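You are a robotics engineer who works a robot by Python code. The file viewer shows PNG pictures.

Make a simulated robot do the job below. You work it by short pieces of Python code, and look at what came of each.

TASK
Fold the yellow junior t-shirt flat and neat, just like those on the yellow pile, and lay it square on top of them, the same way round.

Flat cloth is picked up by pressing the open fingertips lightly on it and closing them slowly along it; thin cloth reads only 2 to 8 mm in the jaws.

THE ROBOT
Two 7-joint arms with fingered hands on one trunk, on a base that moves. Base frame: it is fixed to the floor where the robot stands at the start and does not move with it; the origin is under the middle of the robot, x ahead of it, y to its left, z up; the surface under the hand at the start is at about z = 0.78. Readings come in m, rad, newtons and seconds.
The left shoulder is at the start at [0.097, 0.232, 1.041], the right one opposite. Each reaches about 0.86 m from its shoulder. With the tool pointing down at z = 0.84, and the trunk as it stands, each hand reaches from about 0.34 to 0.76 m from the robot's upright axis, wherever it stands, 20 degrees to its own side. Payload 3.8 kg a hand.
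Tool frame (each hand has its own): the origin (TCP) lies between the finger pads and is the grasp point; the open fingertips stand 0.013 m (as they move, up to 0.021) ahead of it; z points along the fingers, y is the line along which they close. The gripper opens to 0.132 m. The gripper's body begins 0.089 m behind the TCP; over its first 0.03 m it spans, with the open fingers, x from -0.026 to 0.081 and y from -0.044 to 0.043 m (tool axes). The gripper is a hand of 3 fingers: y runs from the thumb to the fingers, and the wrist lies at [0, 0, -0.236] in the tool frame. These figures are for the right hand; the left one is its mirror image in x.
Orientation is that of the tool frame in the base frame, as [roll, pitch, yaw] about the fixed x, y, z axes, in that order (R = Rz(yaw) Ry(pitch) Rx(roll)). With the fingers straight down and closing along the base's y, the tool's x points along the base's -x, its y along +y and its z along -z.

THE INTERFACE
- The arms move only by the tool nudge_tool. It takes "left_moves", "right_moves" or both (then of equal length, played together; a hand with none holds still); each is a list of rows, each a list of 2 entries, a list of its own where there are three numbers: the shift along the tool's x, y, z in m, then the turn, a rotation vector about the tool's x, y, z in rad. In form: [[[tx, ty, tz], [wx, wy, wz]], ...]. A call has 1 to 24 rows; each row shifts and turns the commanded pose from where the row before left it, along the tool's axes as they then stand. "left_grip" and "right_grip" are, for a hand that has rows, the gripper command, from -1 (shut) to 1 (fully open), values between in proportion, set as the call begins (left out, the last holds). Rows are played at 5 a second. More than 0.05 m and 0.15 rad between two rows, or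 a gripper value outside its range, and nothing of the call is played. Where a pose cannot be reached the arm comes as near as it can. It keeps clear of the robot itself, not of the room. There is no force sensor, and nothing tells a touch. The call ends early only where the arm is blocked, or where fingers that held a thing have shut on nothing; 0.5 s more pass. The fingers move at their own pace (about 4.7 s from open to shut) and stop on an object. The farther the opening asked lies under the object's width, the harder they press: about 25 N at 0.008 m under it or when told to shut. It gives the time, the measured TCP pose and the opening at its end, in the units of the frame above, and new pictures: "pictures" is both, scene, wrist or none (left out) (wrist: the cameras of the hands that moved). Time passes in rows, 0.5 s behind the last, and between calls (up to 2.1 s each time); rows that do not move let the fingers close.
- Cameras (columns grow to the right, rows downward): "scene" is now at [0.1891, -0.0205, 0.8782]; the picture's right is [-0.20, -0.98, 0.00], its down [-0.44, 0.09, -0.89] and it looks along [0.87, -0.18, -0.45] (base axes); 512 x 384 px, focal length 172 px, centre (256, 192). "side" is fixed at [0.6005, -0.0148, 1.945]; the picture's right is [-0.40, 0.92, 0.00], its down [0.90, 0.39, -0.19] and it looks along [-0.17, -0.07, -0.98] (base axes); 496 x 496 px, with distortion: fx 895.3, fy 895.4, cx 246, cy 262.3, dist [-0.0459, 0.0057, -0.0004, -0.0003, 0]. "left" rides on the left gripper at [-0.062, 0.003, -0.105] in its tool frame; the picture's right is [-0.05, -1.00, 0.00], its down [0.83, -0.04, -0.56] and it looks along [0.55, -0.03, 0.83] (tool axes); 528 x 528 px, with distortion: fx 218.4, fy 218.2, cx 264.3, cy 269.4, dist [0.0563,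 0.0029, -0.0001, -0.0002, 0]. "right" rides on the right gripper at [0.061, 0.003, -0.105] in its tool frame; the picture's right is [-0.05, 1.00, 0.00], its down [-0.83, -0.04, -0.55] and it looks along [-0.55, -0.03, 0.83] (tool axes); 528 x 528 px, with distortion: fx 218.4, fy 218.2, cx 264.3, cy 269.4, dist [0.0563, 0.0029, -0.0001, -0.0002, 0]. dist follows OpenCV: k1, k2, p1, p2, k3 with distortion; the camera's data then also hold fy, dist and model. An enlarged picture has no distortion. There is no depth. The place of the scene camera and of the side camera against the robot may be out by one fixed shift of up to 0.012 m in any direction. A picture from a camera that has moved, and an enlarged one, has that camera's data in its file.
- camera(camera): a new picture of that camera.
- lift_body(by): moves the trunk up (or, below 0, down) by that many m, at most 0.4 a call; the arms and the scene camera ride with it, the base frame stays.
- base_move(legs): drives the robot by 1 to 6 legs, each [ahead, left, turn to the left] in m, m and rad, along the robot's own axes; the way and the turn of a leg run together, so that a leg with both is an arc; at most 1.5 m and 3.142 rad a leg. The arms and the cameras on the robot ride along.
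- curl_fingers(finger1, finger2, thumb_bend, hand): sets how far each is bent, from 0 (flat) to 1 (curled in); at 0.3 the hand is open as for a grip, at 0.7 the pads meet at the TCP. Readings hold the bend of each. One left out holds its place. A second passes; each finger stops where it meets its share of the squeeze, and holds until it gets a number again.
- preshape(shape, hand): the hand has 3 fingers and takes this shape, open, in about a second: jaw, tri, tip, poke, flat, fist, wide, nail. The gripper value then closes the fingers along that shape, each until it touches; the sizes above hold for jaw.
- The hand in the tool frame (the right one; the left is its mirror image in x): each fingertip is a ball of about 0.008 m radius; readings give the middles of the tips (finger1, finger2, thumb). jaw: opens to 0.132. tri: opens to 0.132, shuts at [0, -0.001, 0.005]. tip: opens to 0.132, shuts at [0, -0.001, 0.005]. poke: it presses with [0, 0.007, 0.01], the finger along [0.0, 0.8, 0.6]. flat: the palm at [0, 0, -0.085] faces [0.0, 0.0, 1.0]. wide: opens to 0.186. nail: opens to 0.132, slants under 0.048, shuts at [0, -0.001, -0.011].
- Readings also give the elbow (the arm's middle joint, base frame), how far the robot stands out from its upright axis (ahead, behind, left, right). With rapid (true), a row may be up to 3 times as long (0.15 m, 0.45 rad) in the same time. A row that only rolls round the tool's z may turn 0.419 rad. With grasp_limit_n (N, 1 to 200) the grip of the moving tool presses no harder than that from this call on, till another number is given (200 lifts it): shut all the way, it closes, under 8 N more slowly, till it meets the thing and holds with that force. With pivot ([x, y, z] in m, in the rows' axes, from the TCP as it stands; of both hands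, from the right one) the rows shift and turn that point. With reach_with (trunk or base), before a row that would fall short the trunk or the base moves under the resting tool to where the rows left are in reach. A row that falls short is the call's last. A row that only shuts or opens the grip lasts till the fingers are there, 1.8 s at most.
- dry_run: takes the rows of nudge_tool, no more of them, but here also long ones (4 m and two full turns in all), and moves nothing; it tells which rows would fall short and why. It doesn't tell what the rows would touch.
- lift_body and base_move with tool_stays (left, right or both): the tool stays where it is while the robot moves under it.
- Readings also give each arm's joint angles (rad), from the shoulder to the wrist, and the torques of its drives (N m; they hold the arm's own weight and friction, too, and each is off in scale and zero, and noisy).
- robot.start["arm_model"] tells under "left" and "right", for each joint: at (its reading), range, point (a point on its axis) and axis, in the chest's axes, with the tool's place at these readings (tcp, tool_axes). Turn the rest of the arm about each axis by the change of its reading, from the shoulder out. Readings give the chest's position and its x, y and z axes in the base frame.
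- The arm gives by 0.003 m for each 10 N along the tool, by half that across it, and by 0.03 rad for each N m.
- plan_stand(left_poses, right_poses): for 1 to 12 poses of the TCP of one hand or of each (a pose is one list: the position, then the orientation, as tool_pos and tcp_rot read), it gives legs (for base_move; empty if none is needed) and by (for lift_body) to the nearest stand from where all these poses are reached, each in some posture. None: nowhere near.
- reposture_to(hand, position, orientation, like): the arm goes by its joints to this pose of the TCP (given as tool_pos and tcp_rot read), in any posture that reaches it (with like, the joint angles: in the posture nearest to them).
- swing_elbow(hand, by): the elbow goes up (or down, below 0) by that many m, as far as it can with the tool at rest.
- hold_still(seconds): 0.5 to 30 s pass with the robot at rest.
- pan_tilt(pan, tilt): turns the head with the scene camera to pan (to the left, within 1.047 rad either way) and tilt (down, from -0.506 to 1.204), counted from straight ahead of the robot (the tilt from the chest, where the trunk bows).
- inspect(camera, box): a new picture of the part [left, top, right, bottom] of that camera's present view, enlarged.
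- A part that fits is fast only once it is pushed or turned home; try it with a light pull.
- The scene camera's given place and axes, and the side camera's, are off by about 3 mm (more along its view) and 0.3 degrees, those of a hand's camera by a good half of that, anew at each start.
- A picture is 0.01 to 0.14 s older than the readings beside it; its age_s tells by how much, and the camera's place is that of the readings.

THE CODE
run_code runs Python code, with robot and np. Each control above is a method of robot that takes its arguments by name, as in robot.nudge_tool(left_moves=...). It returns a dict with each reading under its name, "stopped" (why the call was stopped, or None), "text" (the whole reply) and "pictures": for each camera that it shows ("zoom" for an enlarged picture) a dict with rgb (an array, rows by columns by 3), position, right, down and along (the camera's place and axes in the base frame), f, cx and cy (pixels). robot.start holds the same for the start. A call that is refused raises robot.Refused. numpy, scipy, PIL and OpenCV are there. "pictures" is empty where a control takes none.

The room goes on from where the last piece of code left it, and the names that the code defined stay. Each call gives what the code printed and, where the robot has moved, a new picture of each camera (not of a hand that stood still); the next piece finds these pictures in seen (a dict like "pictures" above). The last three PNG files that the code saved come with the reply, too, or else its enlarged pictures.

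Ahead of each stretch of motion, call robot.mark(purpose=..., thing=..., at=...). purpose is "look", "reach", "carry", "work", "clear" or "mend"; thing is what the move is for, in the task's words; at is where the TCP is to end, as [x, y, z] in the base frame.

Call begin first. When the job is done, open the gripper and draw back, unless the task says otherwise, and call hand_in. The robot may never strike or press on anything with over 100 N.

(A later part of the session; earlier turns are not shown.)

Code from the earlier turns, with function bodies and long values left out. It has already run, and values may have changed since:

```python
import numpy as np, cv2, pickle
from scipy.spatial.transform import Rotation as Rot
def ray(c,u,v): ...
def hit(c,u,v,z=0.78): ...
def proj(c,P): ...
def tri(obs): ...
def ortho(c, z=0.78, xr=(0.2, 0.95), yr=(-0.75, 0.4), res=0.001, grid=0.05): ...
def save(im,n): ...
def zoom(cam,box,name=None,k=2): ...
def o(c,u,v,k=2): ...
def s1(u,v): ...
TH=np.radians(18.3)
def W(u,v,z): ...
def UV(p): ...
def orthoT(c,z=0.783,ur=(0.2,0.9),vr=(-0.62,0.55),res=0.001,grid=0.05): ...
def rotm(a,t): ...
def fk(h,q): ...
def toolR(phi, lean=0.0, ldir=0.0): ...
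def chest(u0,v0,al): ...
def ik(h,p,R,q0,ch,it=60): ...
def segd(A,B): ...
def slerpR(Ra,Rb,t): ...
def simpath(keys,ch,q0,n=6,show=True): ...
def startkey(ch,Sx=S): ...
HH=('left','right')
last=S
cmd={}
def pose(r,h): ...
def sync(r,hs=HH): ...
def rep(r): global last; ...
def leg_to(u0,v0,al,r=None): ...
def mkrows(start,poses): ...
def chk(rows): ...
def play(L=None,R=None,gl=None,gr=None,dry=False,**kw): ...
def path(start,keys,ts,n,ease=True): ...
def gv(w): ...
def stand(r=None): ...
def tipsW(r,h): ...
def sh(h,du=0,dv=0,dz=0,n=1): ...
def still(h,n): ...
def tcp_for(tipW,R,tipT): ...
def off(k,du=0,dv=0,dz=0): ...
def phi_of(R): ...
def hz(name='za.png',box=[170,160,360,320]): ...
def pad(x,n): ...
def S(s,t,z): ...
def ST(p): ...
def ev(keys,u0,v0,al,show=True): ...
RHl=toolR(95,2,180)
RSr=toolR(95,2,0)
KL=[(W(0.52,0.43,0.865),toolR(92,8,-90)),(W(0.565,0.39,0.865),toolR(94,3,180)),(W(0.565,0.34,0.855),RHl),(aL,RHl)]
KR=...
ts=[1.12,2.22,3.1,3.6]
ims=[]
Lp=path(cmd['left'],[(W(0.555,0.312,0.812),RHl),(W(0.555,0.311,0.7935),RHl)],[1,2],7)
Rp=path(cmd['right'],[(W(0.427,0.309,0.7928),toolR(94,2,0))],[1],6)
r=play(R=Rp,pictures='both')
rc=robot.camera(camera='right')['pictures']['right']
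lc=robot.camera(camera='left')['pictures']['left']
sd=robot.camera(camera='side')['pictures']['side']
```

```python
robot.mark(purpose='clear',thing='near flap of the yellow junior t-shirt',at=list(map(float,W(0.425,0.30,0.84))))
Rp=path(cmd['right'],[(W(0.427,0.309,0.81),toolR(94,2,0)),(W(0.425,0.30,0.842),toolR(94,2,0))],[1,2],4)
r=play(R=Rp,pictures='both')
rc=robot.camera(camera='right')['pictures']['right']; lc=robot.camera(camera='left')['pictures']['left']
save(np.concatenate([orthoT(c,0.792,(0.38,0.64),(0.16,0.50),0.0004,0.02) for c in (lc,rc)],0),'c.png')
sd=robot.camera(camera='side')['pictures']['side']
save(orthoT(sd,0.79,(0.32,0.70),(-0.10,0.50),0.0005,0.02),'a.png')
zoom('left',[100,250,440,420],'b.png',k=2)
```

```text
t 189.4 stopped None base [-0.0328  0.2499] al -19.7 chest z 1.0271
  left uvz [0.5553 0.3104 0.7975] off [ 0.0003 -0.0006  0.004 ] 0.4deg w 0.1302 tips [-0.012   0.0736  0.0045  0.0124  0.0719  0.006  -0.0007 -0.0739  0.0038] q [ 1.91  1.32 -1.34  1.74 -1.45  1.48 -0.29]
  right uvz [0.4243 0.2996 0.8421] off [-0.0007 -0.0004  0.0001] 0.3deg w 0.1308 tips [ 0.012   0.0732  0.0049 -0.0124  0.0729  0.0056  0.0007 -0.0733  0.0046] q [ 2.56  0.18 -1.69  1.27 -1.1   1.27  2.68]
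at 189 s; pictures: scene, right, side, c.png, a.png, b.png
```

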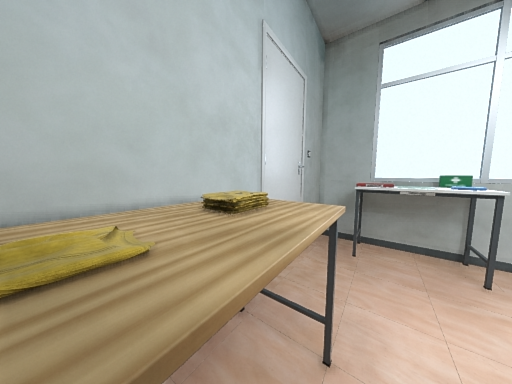

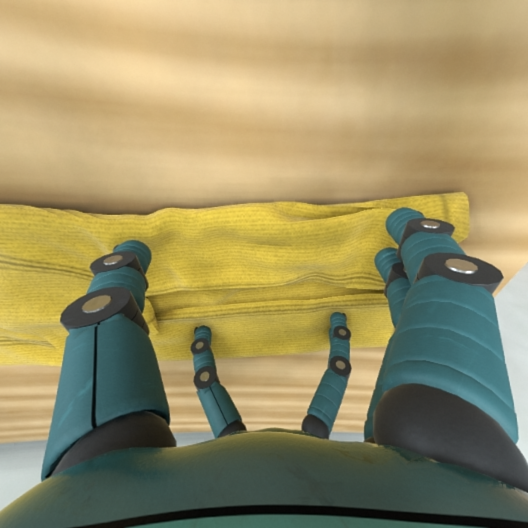

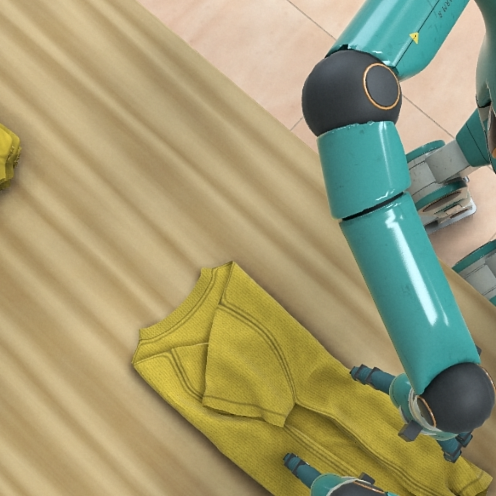

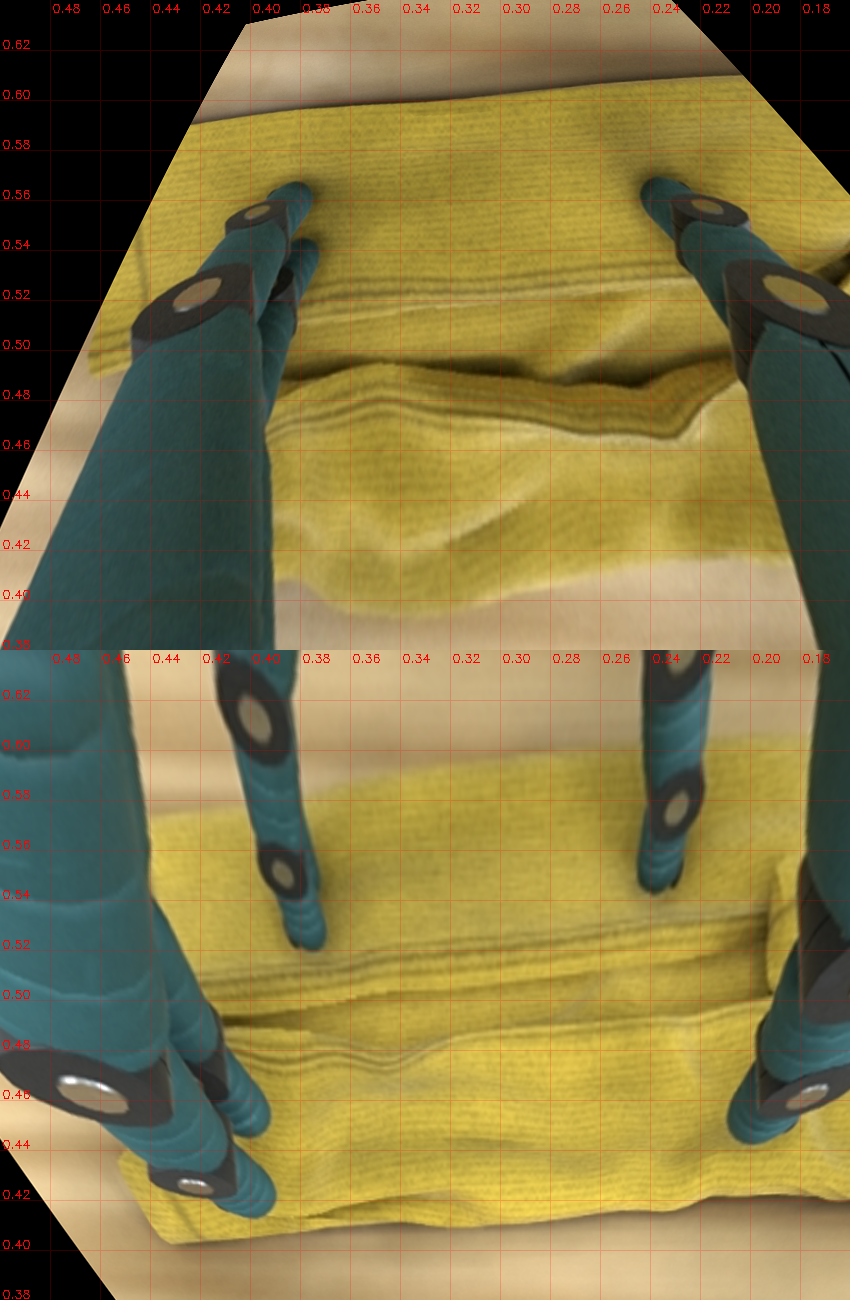

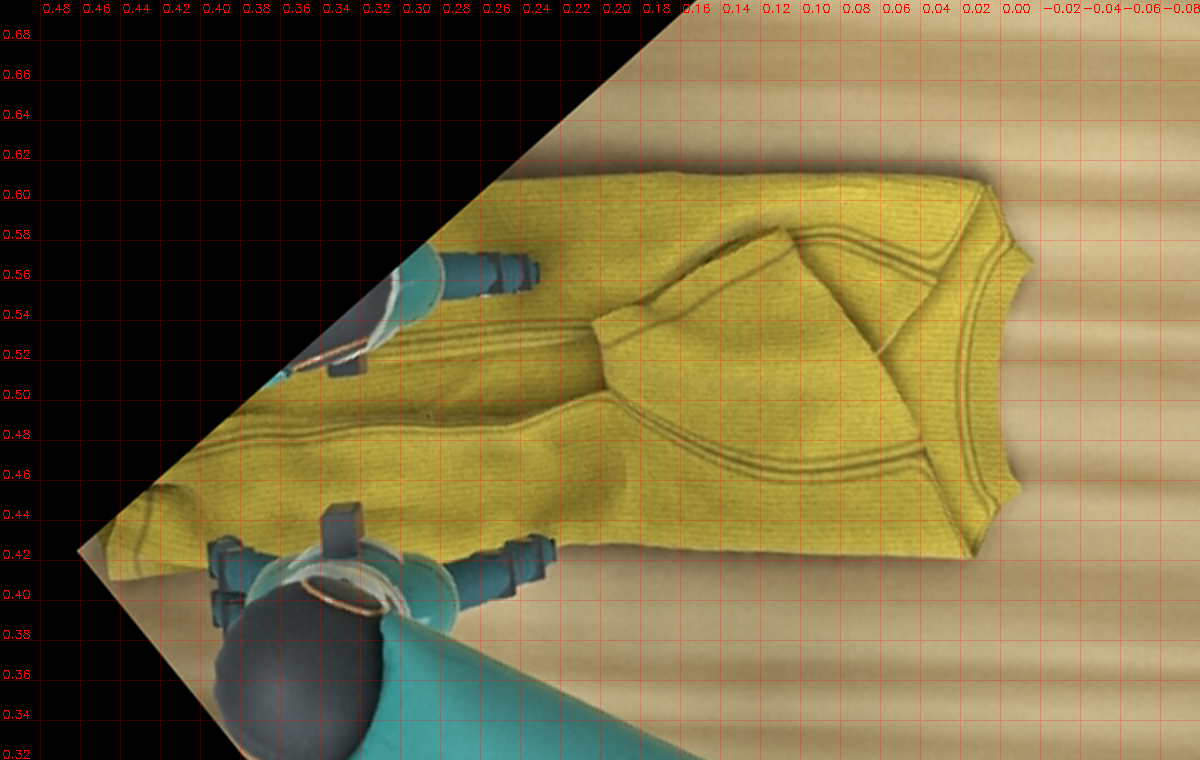

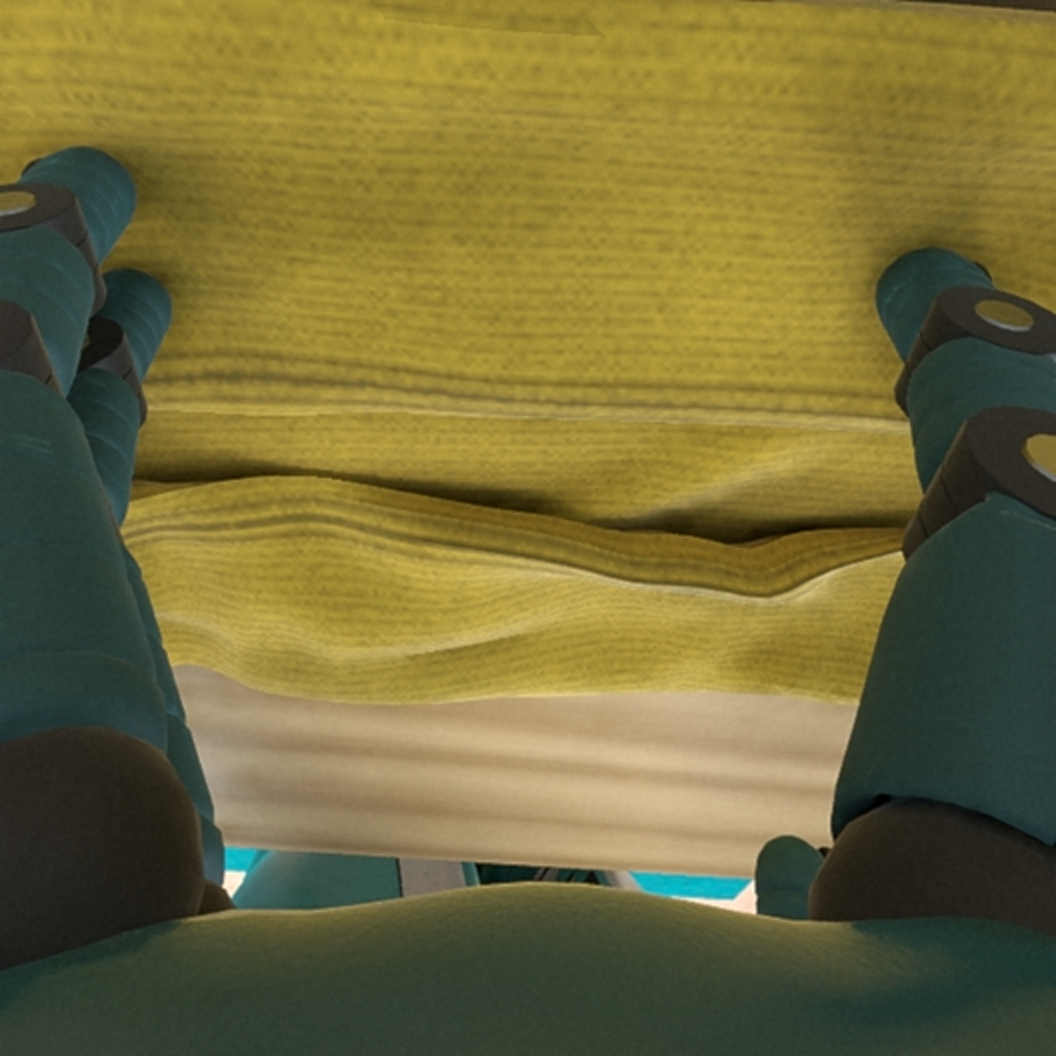

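```python
def ride_inv(P,u0,v0,al,r=None):
    r=r or last; x,y,hd=r['robot x, y, heading']; th=np.radians(al)-TH-hd
    Rz=Rot.from_euler('z',-th).as_matrix(); b1=W(u0,v0,0); b0=np.array([x,y,0])
    return (b0+Rz@(P[0]-b1), Rz@P[1])
stn=(-0.015,0.19,-30)
gL=(W(0.586,0.03,0.85),toolR(90)); gR=(W(0.444,0.035,0.85),toolR(90))
qL=ride_inv(gL,*stn); qR=ride_inv(gR,*stn); print(UV(qL[0]),UV(qR[0]),phi_of(qL[1]))
robot.mark(purpose='reach',thing='shoulder corners of the yellow junior t-shirt',at=list(map(float,W(0.444,0.03,0.795))))
r=play(L=path(cmd['left'],[(W(0.556,0.309,0.822),RHl)],[1],2,ease=False),R=path(cmd['right'],[(W(0.428,0.285,0.846),toolR(95,2,0))],[1],2,ease=False))
Lp=path(cmd['left'],[(W(0.562,0.28,0.845),toolR(96,1,180)),qL],[1,3],9); Rp=path(cmd['right'],[(W(0.435,0.245,0.85),toolR(97,1,0)),qR],[1,3],9)
r=play(L=Lp,R=Rp,gl=gv(0.036),gr=gv(0.036))
r=robot.base_move(legs=[leg_to(*stn)]); sync(r); rep(r)
```

```text
[0.587  0.1995 0.85  ] [0.4464 0.1791 0.85  ] 100.25560240331333
t 190.3 stopped None base [-0.0328  0.2499] al -19.7 chest z 1.027
  left uvz [0.5556 0.3094 0.8222] off [-0.0004  0.0004  0.0002] 0.2deg w 0.1308 tips [-0.0113  0.0717  0.005   0.0132  0.0733  0.0059 -0.0007 -0.0739  0.0038] q [ 1.94  1.33 -1.31  1.73 -1.42  1.53 -0.29]
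  right uvz [0.4278 0.2844 0.8454] off [-0.0002 -0.0006 -0.0006] 0.2deg w 0.1308 tips [ 0.012   0.0732  0.0049 -0.0124  0.0729  0.0056  0.0007 -0.0733  0.0046] q [ 2.55  0.22 -1.69  1.3  -1.1   1.28  2.65]
t 192.7 stopped None base [-0.0328  0.2499] al -19.7 chest z 1.0257
  left uvz [0.5868 0.1997 0.8501] off [-0.0003  0.0003  0.0001] 0.2deg w 0.0358 tips [-0.012   0.0257  0.0053  0.0122  0.0261  0.0052  0.0001 -0.0268  0.0039] q [ 2.1   1.   -1.36  1.39 -1.43  1.59 -0.18]
  right uvz [0.4466 0.1786 0.8493] off [ 0.0002 -0.0006 -0.0007] 0.3deg w 0.0356 tips [ 0.0121  0.0259  0.005  -0.0115  0.0256  0.0053  0.0009 -0.0266  0.0043] q [ 2.5   0.48 -1.73  1.44 -1.11  1.3   2.42]
t 194.2 stopped None base [-0.0173  0.1897] al -30.5 chest z 1.0256
  left uvz [0.5846 0.0268 0.8503] off [0. 0. 0.] 0.0deg w 0.0361 tips [-0.012   0.0257  0.0053  0.0122  0.0261  0.0052  0.0001 -0.0268  0.0039] q [ 2.1   1.   -1.36  1.39 -1.43  1.59 -0.18]
  right uvz [0.4429 0.0323 0.8494] off [0. 0. 0.] 0.0deg w 0.0356 tips [ 0.0121  0.0259  0.005  -0.0115  0.0256  0.0053  0.0009 -0.0266  0.0043] q [ 2.5   0.47 -1.73  1.44 -1.11  1.3   2.42]
at 194 s; pictures: scene, right, left, side
```

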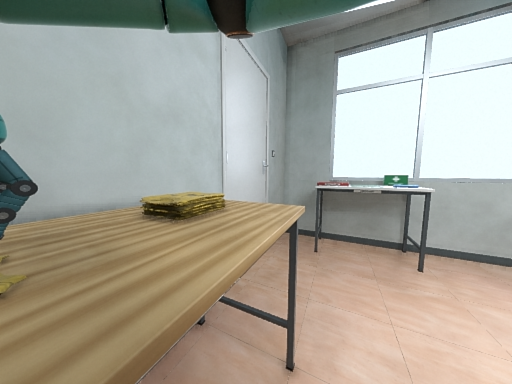

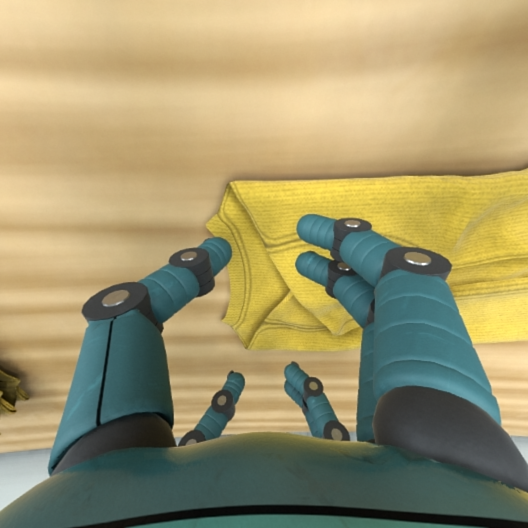

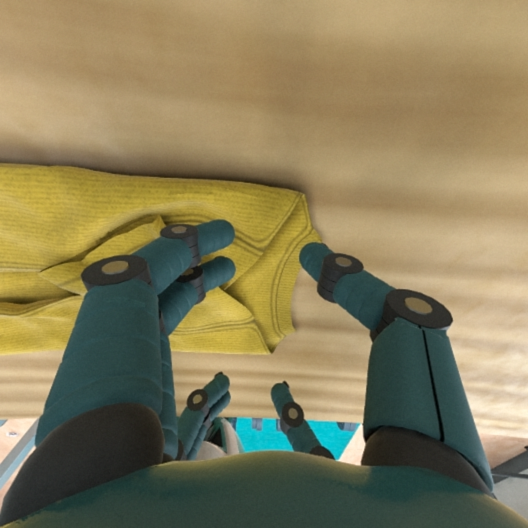

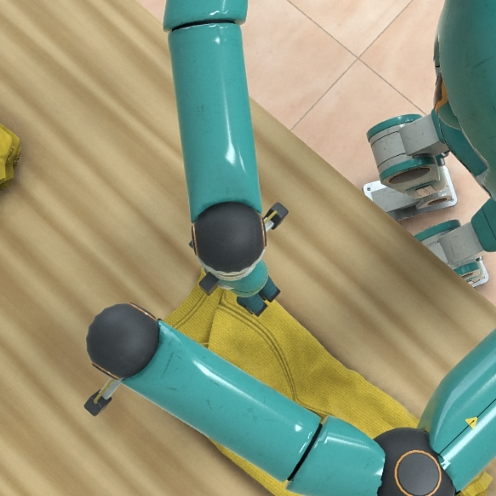

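```python
robot.mark(purpose='look',thing='yellow junior t-shirt',at=list(map(float,cmd['right'][0])))
r=robot.pan_tilt(pan=0.5,tilt=0.1); rep(r)
rc=robot.camera(camera='right')['pictures']['right']; lc=robot.camera(camera='left')['pictures']['left']
zr=zoom('right',[180,160,380,360]); zl=zoom('left',[160,160,360,360])
ims=[]
for c in (zl,zr):
    im=orthoT(c,0.787,(0.40,0.63),(-0.04,0.11),0.00025,0.01)
    for h in HH:
        for t in tipsW(r,h):
            q=UV(t); cv2.circle(im,(int((0.11-q[1])/0.00025),int((0.63-q[0])/0.00025)),32,(0,0,255),1)
    ims.append(im)
save(np.concatenate(ims,1),'a.png')
save(cv2.resize(np.concatenate([zl['rgb'],zr['rgb']],1),None,fx=1.5,fy=1.5,interpolation=cv2.INTER_CUBIC),'b.png')
sc=r['pictures']['scene']; c=proj(sc,W(0.5,0.03,0.79))[0]; print(c,UV(sc['position']))
zoom('scene',[c[0]-90,c[1]-70,c[0]+70,c[1]+50],'c.png',k=2)
```

```text
t 195.9 stopped None base [-0.0171  0.1894] al -30.5 chest z 1.0257
  left uvz [0.5847 0.0269 0.8504] off [0.0001 0.     0.0001] 0.0deg w 0.0361 tips [-0.012   0.0257  0.0053  0.0122  0.0261  0.0052  0.0001 -0.0268  0.0039] q [ 2.1   1.   -1.36  1.39 -1.43  1.59 -0.18]
  right uvz [0.443  0.0323 0.8495] off [0.0001 0.     0.0001] 0.1deg w 0.0356 tips [ 0.0121  0.0259  0.005  -0.0115  0.0256  0.0053  0.0009 -0.0266  0.0043] q [ 2.5   0.47 -1.73  1.44 -1.11  1.3   2.42]
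[306.1187 235.7273] [0.1615 0.1424 0.9141]
at 196 s; pictures: scene, side, a.png, b.png, c.png
```

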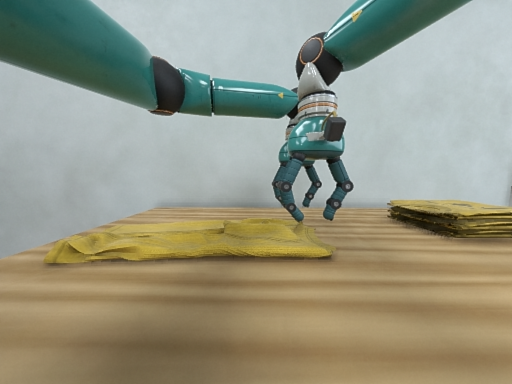

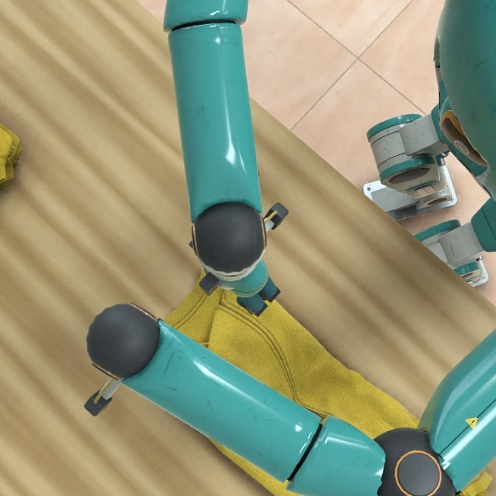

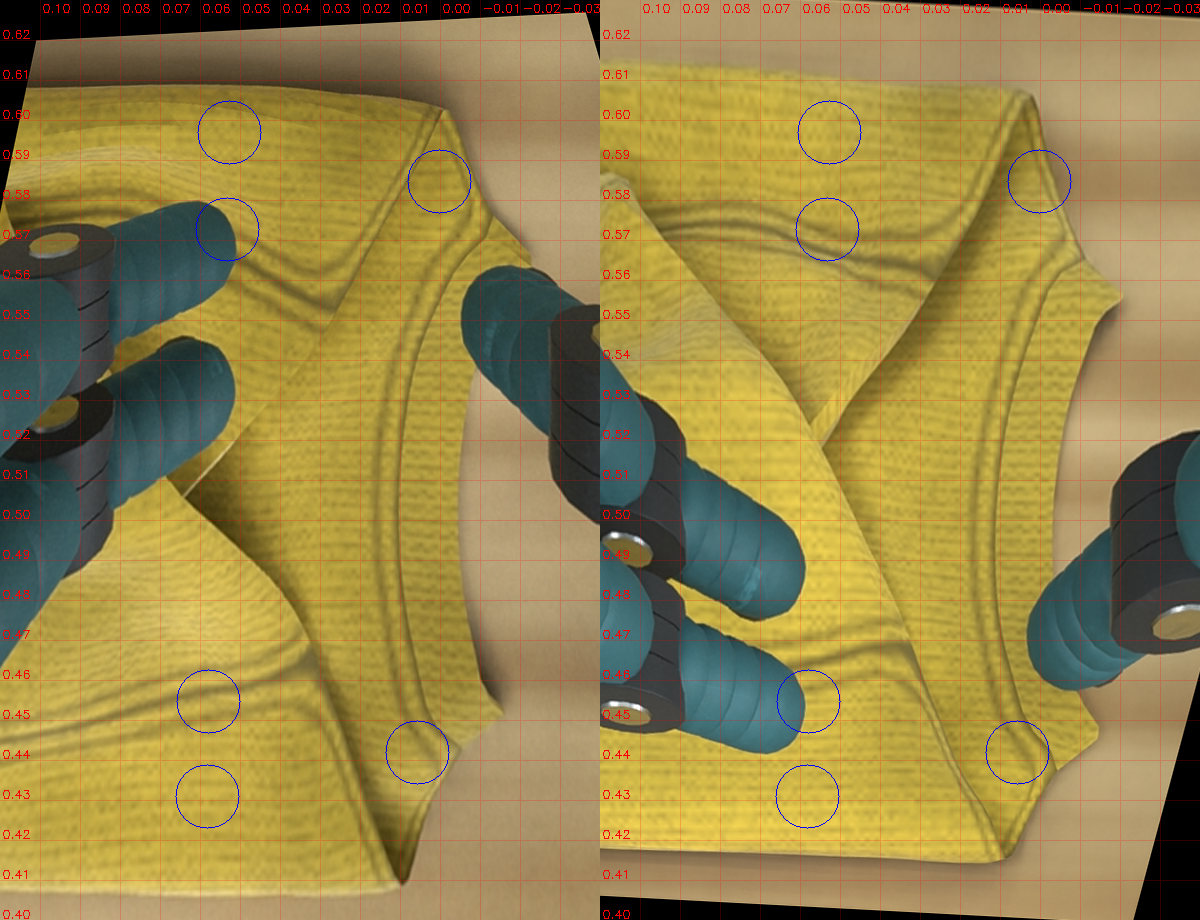

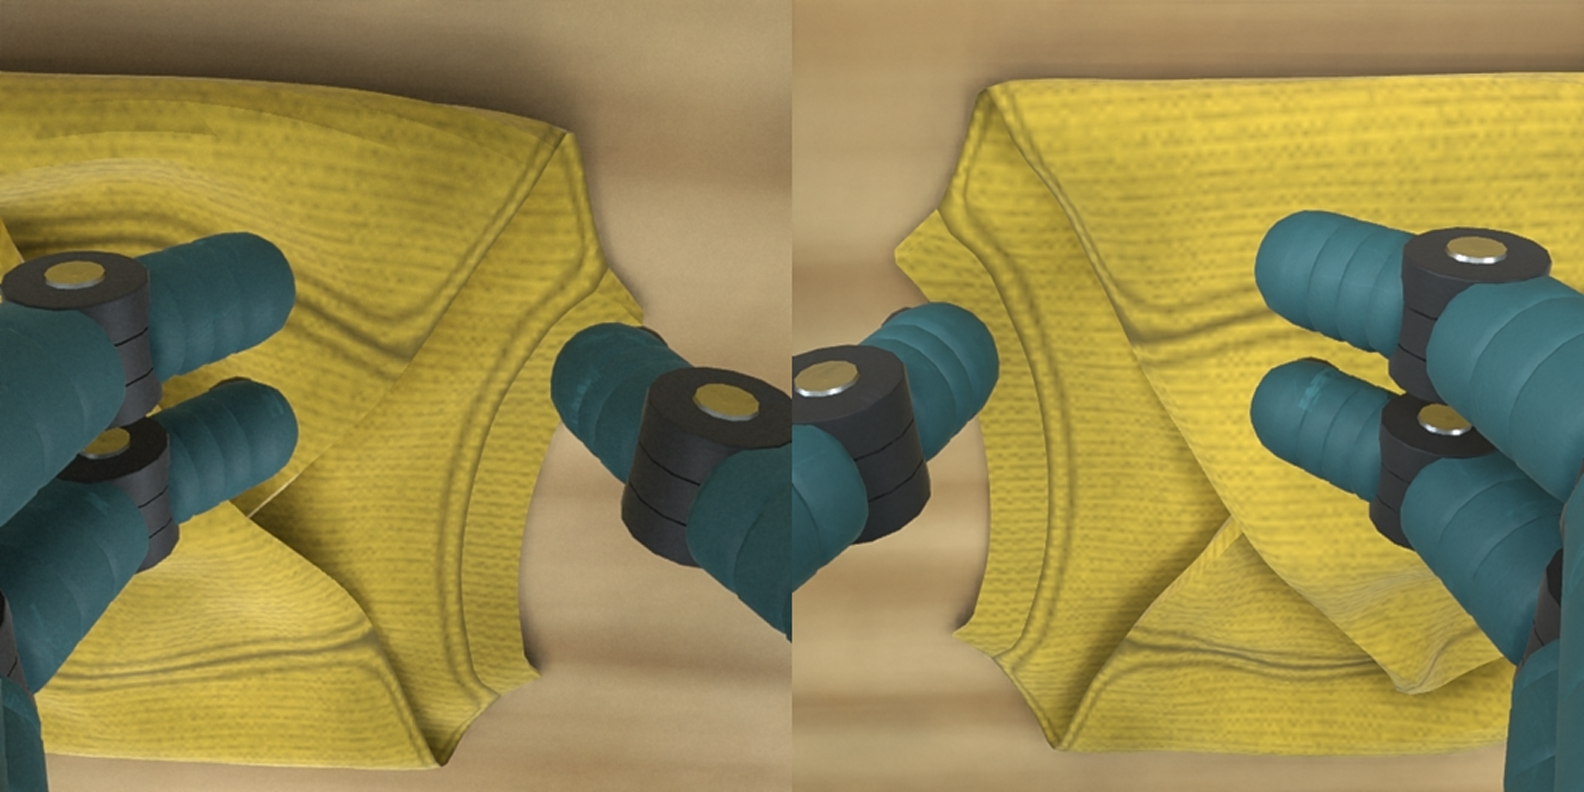

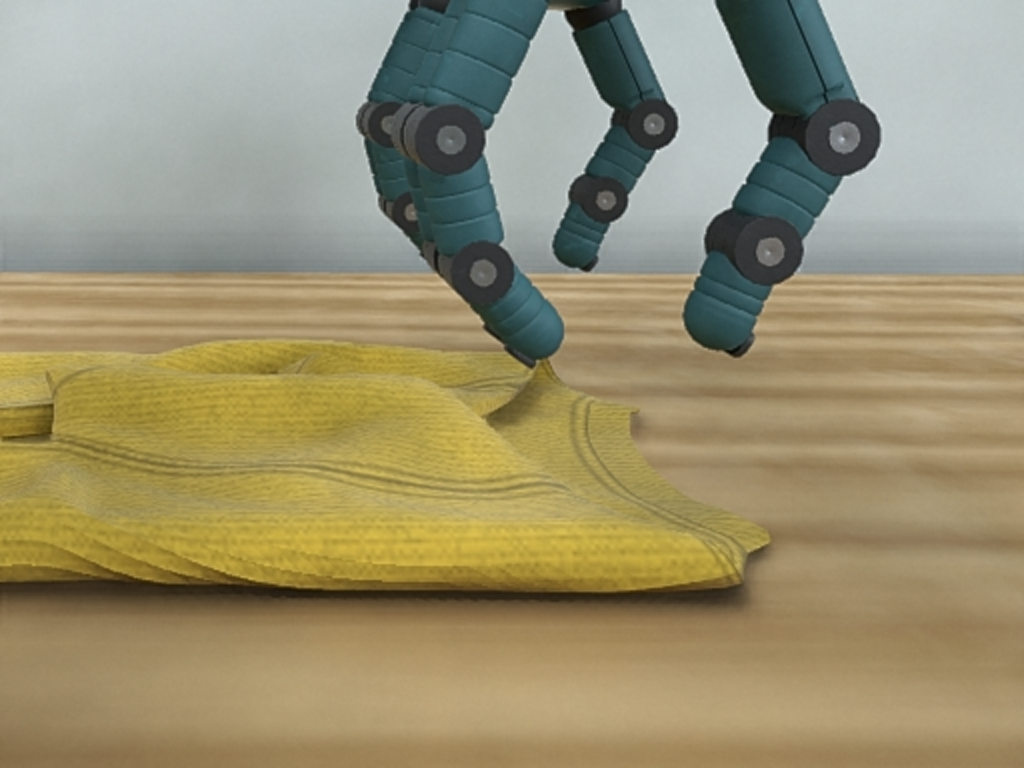

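```python
RL=toolR(115,3,115); RR=toolR(66,3,66)
pL=W(0.595,0.012,0.7945); pR=W(0.423,0.0205,0.7915)
robot.mark(purpose='reach',thing='shoulder corners of the yellow junior t-shirt',at=list(map(float,pR)))
Lp=path(cmd['left'],[(pL+W(0,0,0.025),RL),(pL,RL)],[1.2,2],9); Rp=path(cmd['right'],[(pR+W(0,0,0.025),RR),(pR,RR)],[1.2,2],9)
r=play(L=Lp,R=Rp,dry=True)
r=play(L=Lp,R=Rp,pictures='both')
hz('a.png',[170,150,370,350])
sc=r['pictures']['scene']; c=proj(sc,W(0.45,0.02,0.79))[0]
zoom('scene',[c[0]-60,c[1]-60,c[0]+60,c[1]+30],'c.png',k=2)
```

```text
[(np.float64(0.008185365174729719), np.float64(0.10497149490169012)), (np.float64(0.009073671799704551), np.float64(0.09992679253555152))]
every row is in reach
left fingertips at the last pose, as now bent (base frame): [[0.577, -0.147, 0.791], [0.554, -0.15, 0.791], [0.572, -0.201, 0.789]]
right fingertips at the last pose, as now bent (base frame): [[0.417, -0.085, 0.788], [0.434, -0.101, 0.788], [0.39, -0.132, 0.786]]
t 198.1 stopped None base [-0.0172  0.1894] al -30.5 chest z 1.0255
  left uvz [0.5948 0.012  0.7977] off [-0.0002 -0.      0.0032] 0.1deg w 0.0361 tips [-0.012   0.0257  0.0053  0.0122  0.0261  0.0052  0.0001 -0.0268  0.0039] q [ 2.04  0.88 -1.4   1.24 -1.46  1.56  0.2 ]
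  right uvz [0.4229 0.0206 0.7931] off [-0.0001  0.0001  0.0016] 0.3deg w 0.0358 tips [ 0.0121  0.0259  0.005  -0.0115  0.0256  0.0053  0.0009 -0.0266  0.0043] q [ 2.45  0.53 -1.83  1.6  -1.17  1.09  2.89]
at 198 s; pictures: scene, right, left, side, a.png, c.png
```

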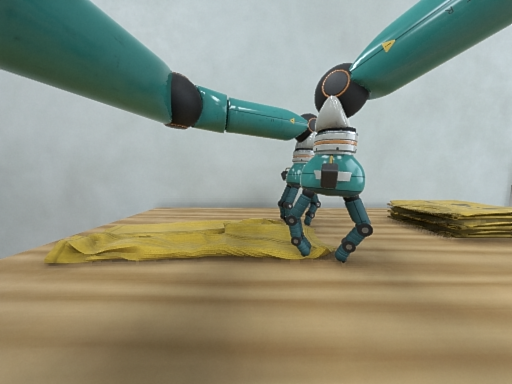

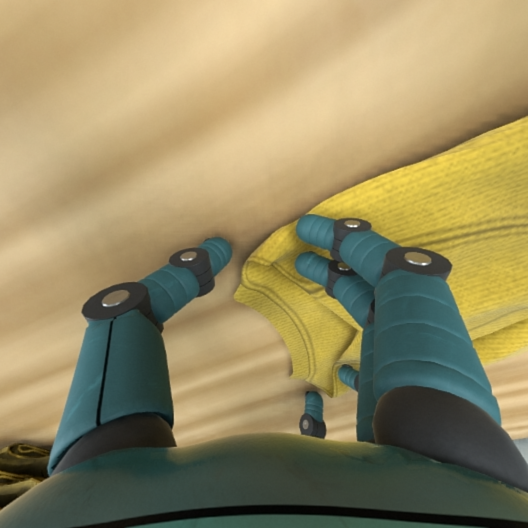

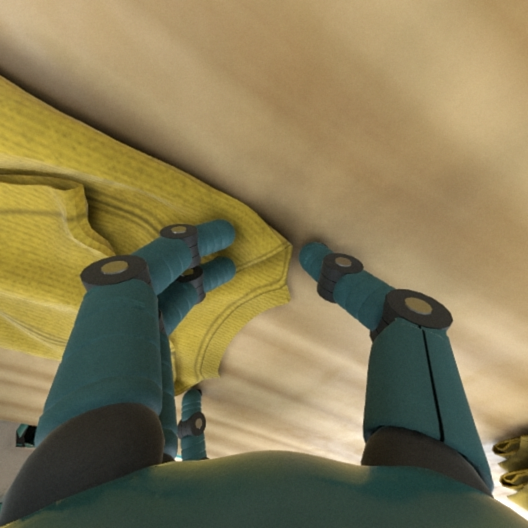

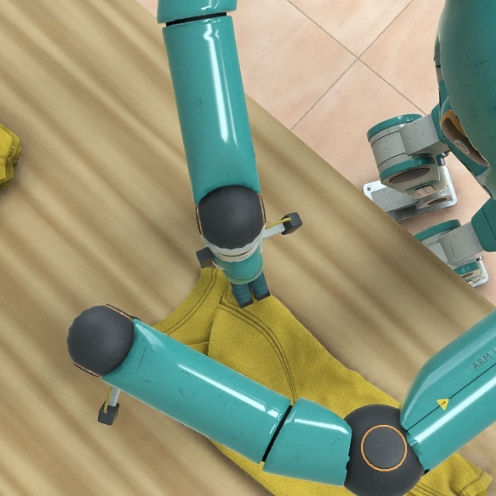

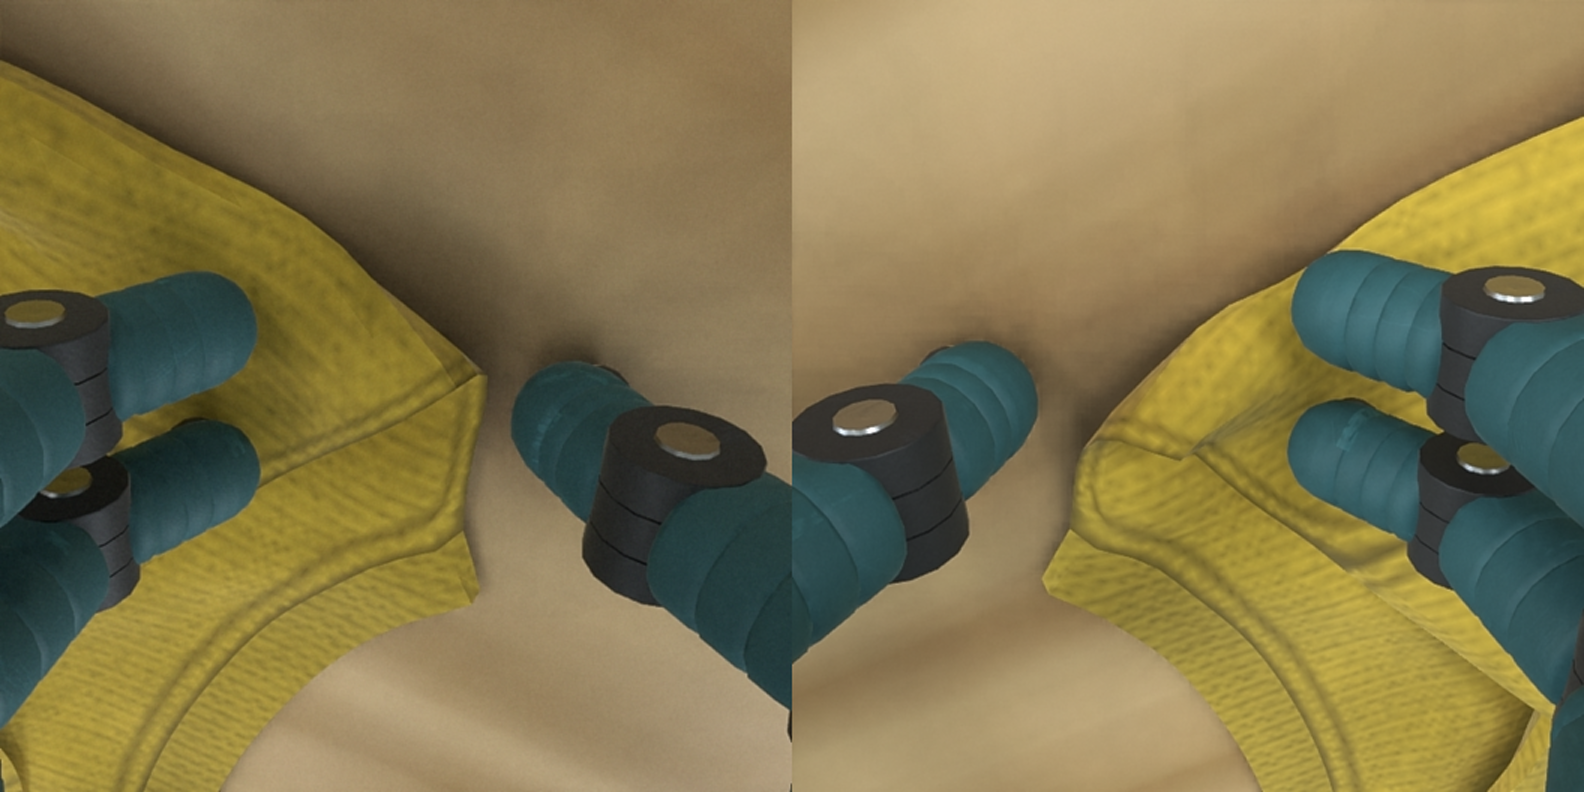

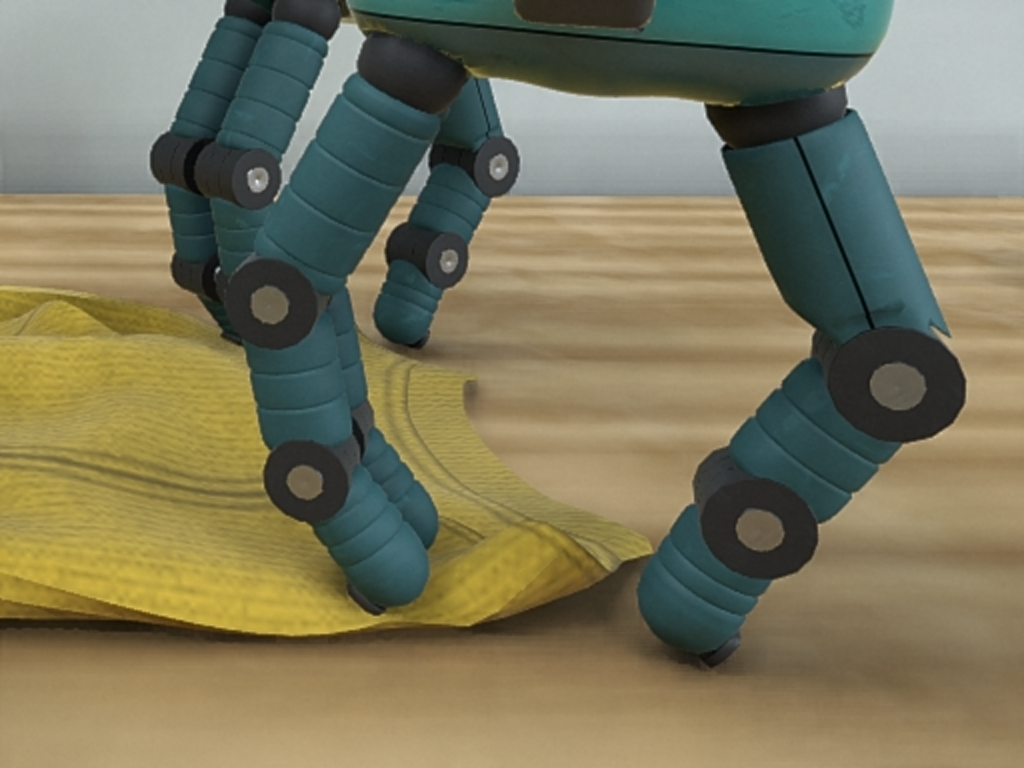

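```python
r=play(L=still('left',8),R=still('right',8),gl=-1,gr=-1,pictures='both')
hz('a.png',[170,150,370,350])
sc=r['pictures']['scene']; c=proj(sc,W(0.45,0.02,0.79))[0]
zoom('scene',[c[0]-60,c[1]-60,c[0]+60,c[1]+30],'c.png',k=2)
```

```text
t 202.2 stopped None base [-0.0171  0.1894] al -30.5 chest z 1.0254
  left uvz [0.5938 0.0124 0.7982] off [-0.0012  0.0004  0.0037] 0.2deg w 0.0 tips [-0.0121  0.0141  0.005   0.0117  0.0106  0.0048  0.0005 -0.0007  0.0039] q [ 2.04  0.88 -1.4   1.24 -1.46  1.56  0.2 ]
  right uvz [0.4235 0.0213 0.7942] off [0.0005 0.0008 0.0027] 0.6deg w 0.0 tips [ 0.0126  0.0018  0.005  -0.0124  0.0101  0.0057  0.0001 -0.0018  0.004 ] q [ 2.46  0.53 -1.83  1.6  -1.17  1.09  2.89]
at 202 s; pictures: scene, right, left, side, a.png, c.png
```

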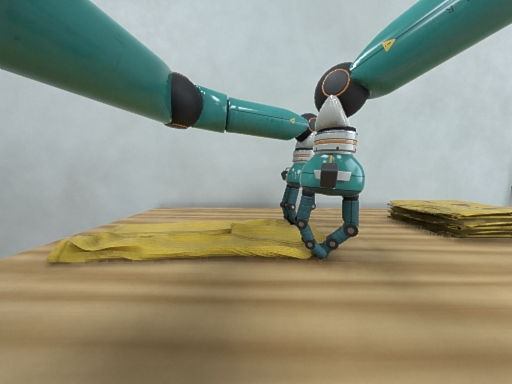

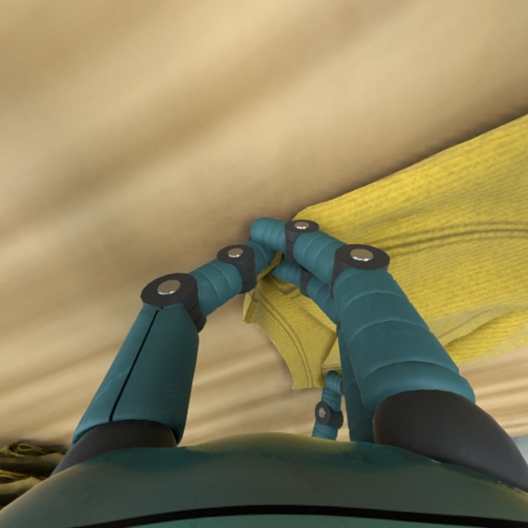

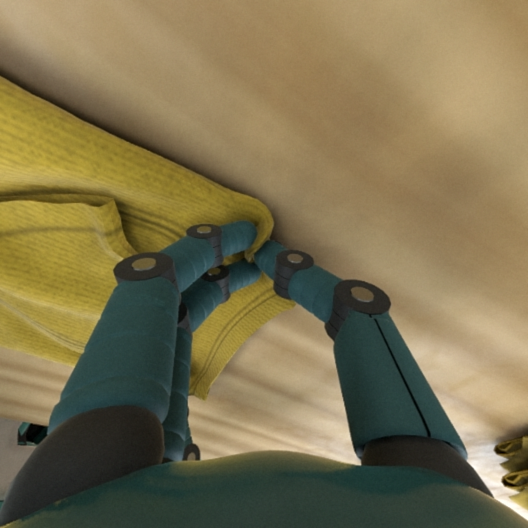

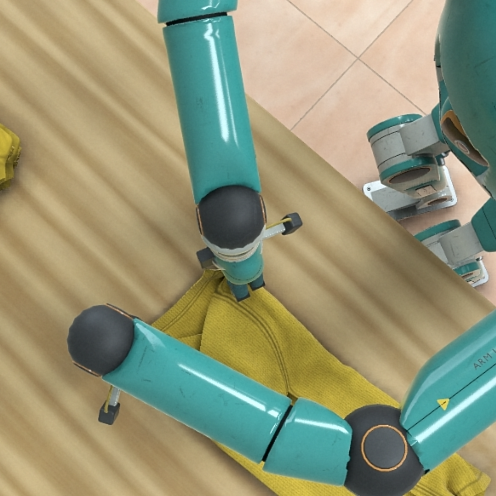

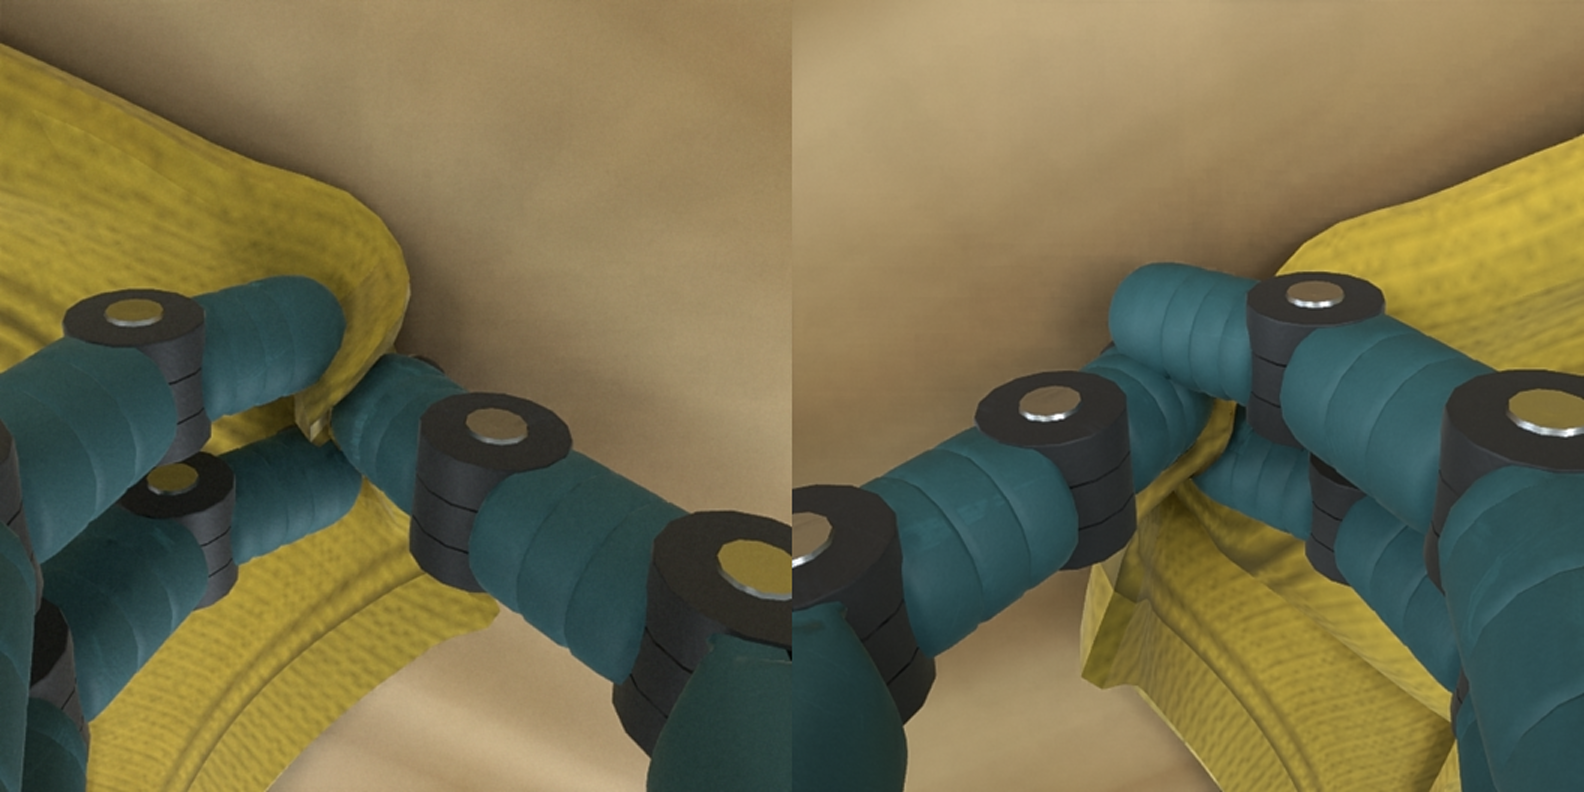

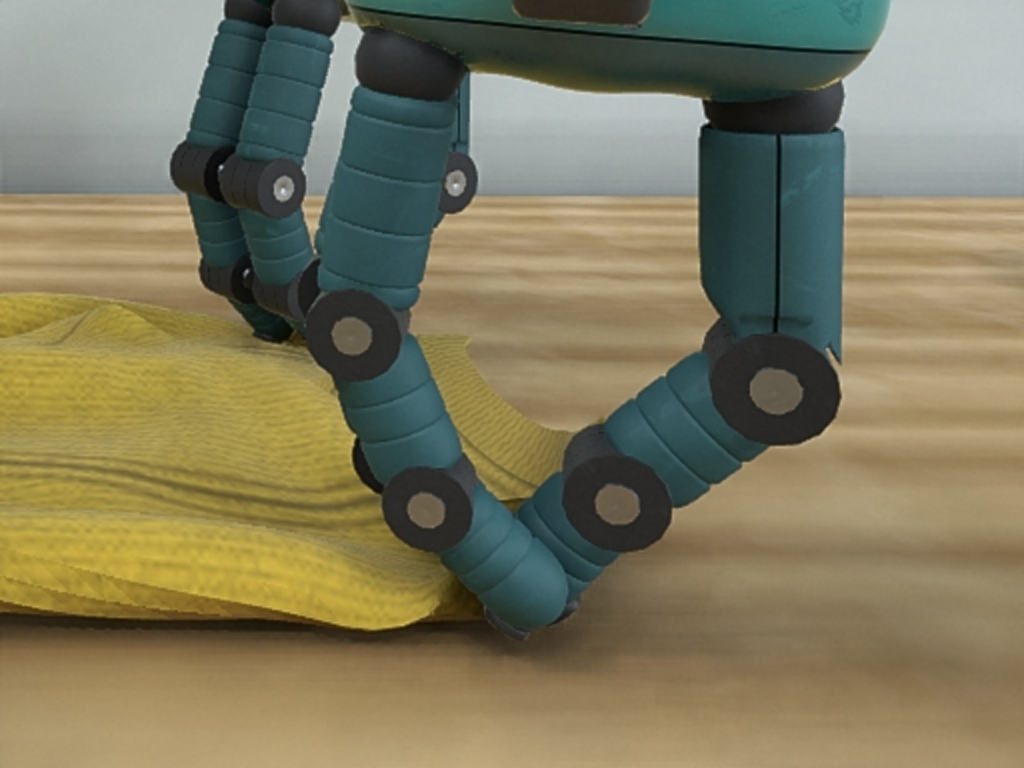

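```python
sc=robot.camera(camera='scene')['pictures']['scene']
zs=zoom('scene',[372,170,512,260],'a.png',k=2)
Lp=path(cmd['left'],[(W(0.598,0.010,0.825),toolR(115,3,115)),(W(0.635,-0.012,0.875),toolR(113,4,-30)),(W(0.682,-0.04,0.905),toolR(111,10,-35))],[0.8,2,3],12)
Rp=path(cmd['right'],[(W(0.428,0.019,0.822),toolR(66,3,66)),(W(0.466,-0.003,0.872),toolR(68,1,66)),(W(0.513,-0.031,0.902),toolR(70))],[0.8,2,3],12)
r=play(L=Lp,R=Rp,dry=True)
```

```text
[(np.float64(0.01964381077640081), np.float64(0.032294310527850145)), (np.float64(0.019666822790339943), np.float64(0.013127327914722514))]
every row is in reach
left fingertips at the last pose, as now bent (base frame): [[0.647, -0.238, 0.899], [0.623, -0.242, 0.897], [0.635, -0.253, 0.901]]
right fingertips at the last pose, as now bent (base frame): [[0.468, -0.182, 0.898], [0.492, -0.189, 0.896], [0.475, -0.191, 0.898]]
at 202 s; pictures: scene, side, a.png
```

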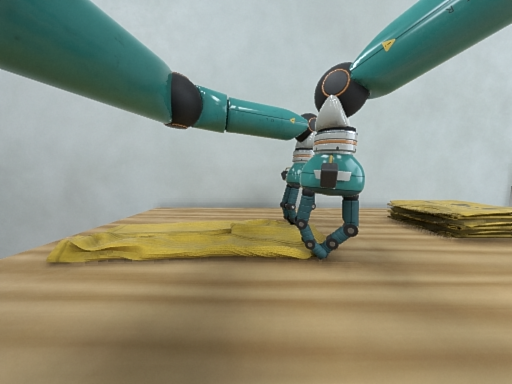

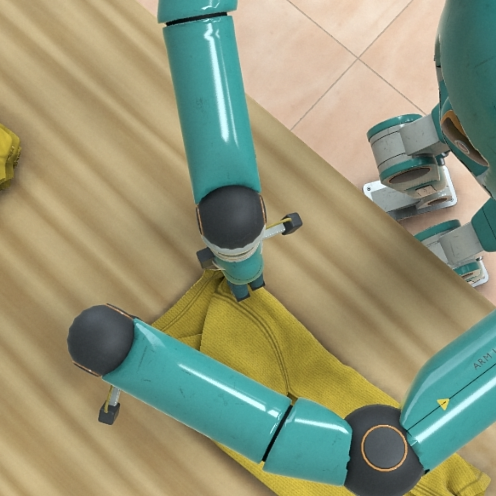

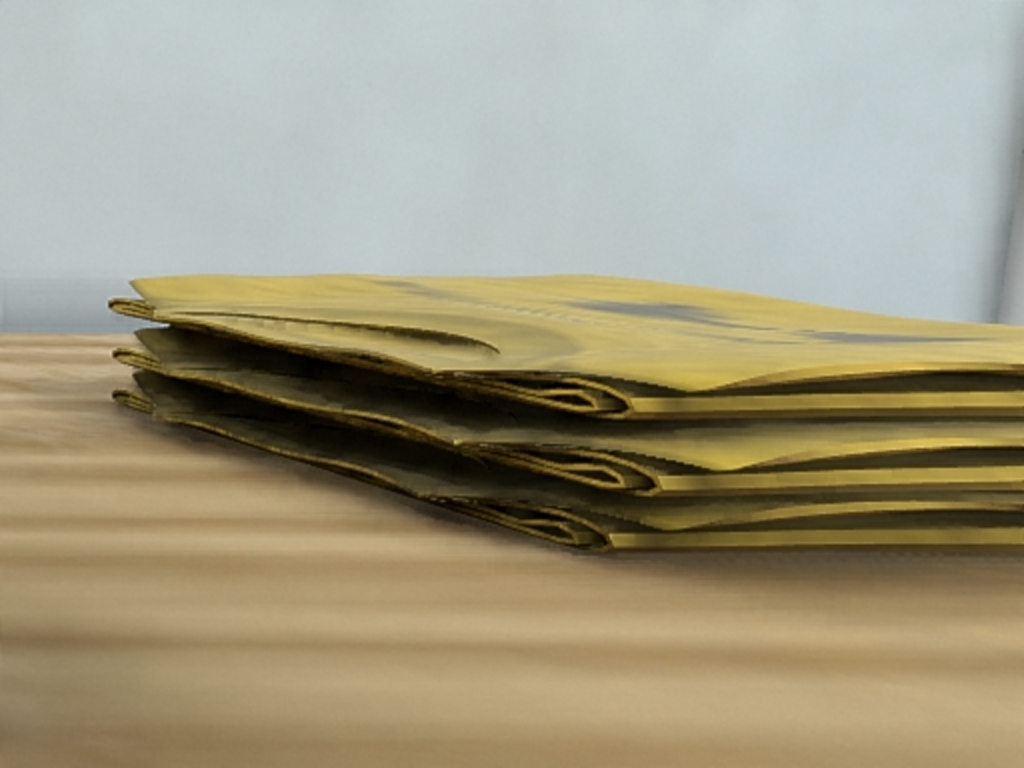

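```python
robot.mark(purpose='carry',thing='yellow junior t-shirt onto the yellow pile',at=list(map(float,W(0.513,-0.74,0.92))))
r=play(L=Lp,R=Rp,pictures='both')
hz('a.png',[120,100,420,400])
sd=robot.camera(camera='side')['pictures']['side']
save(orthoT(sd,0.79,(0.32,0.75),(-0.35,0.50),0.0007,0.05),'b.png')
zoom('scene',[20,130,400,300],'c.png',k=2)
```

```text
t 205.0 stopped None base [-0.0172  0.1894] al -30.5 chest z 1.0254
  left uvz [ 0.681  -0.0402  0.9056] off [-0.001  -0.0002  0.0006] 0.2deg w 0.0 tips [-0.0118  0.0131  0.0044  0.012   0.0095  0.005   0.0005 -0.0007  0.0039] q [ 2.22  0.73 -1.35  0.78 -1.53  1.56 -0.14]
  right uvz [ 0.5126 -0.0307  0.9024] off [-0.0004  0.0003  0.0004] 0.3deg w 0.0 tips [ 0.0126  0.0018  0.005  -0.0124  0.0101  0.0057  0.0001 -0.0018  0.004 ] q [ 2.5   0.41 -1.73  0.99 -1.04  1.48  2.42]
at 205 s; pictures: scene, right, left, side, a.png, b.png, c.png
```

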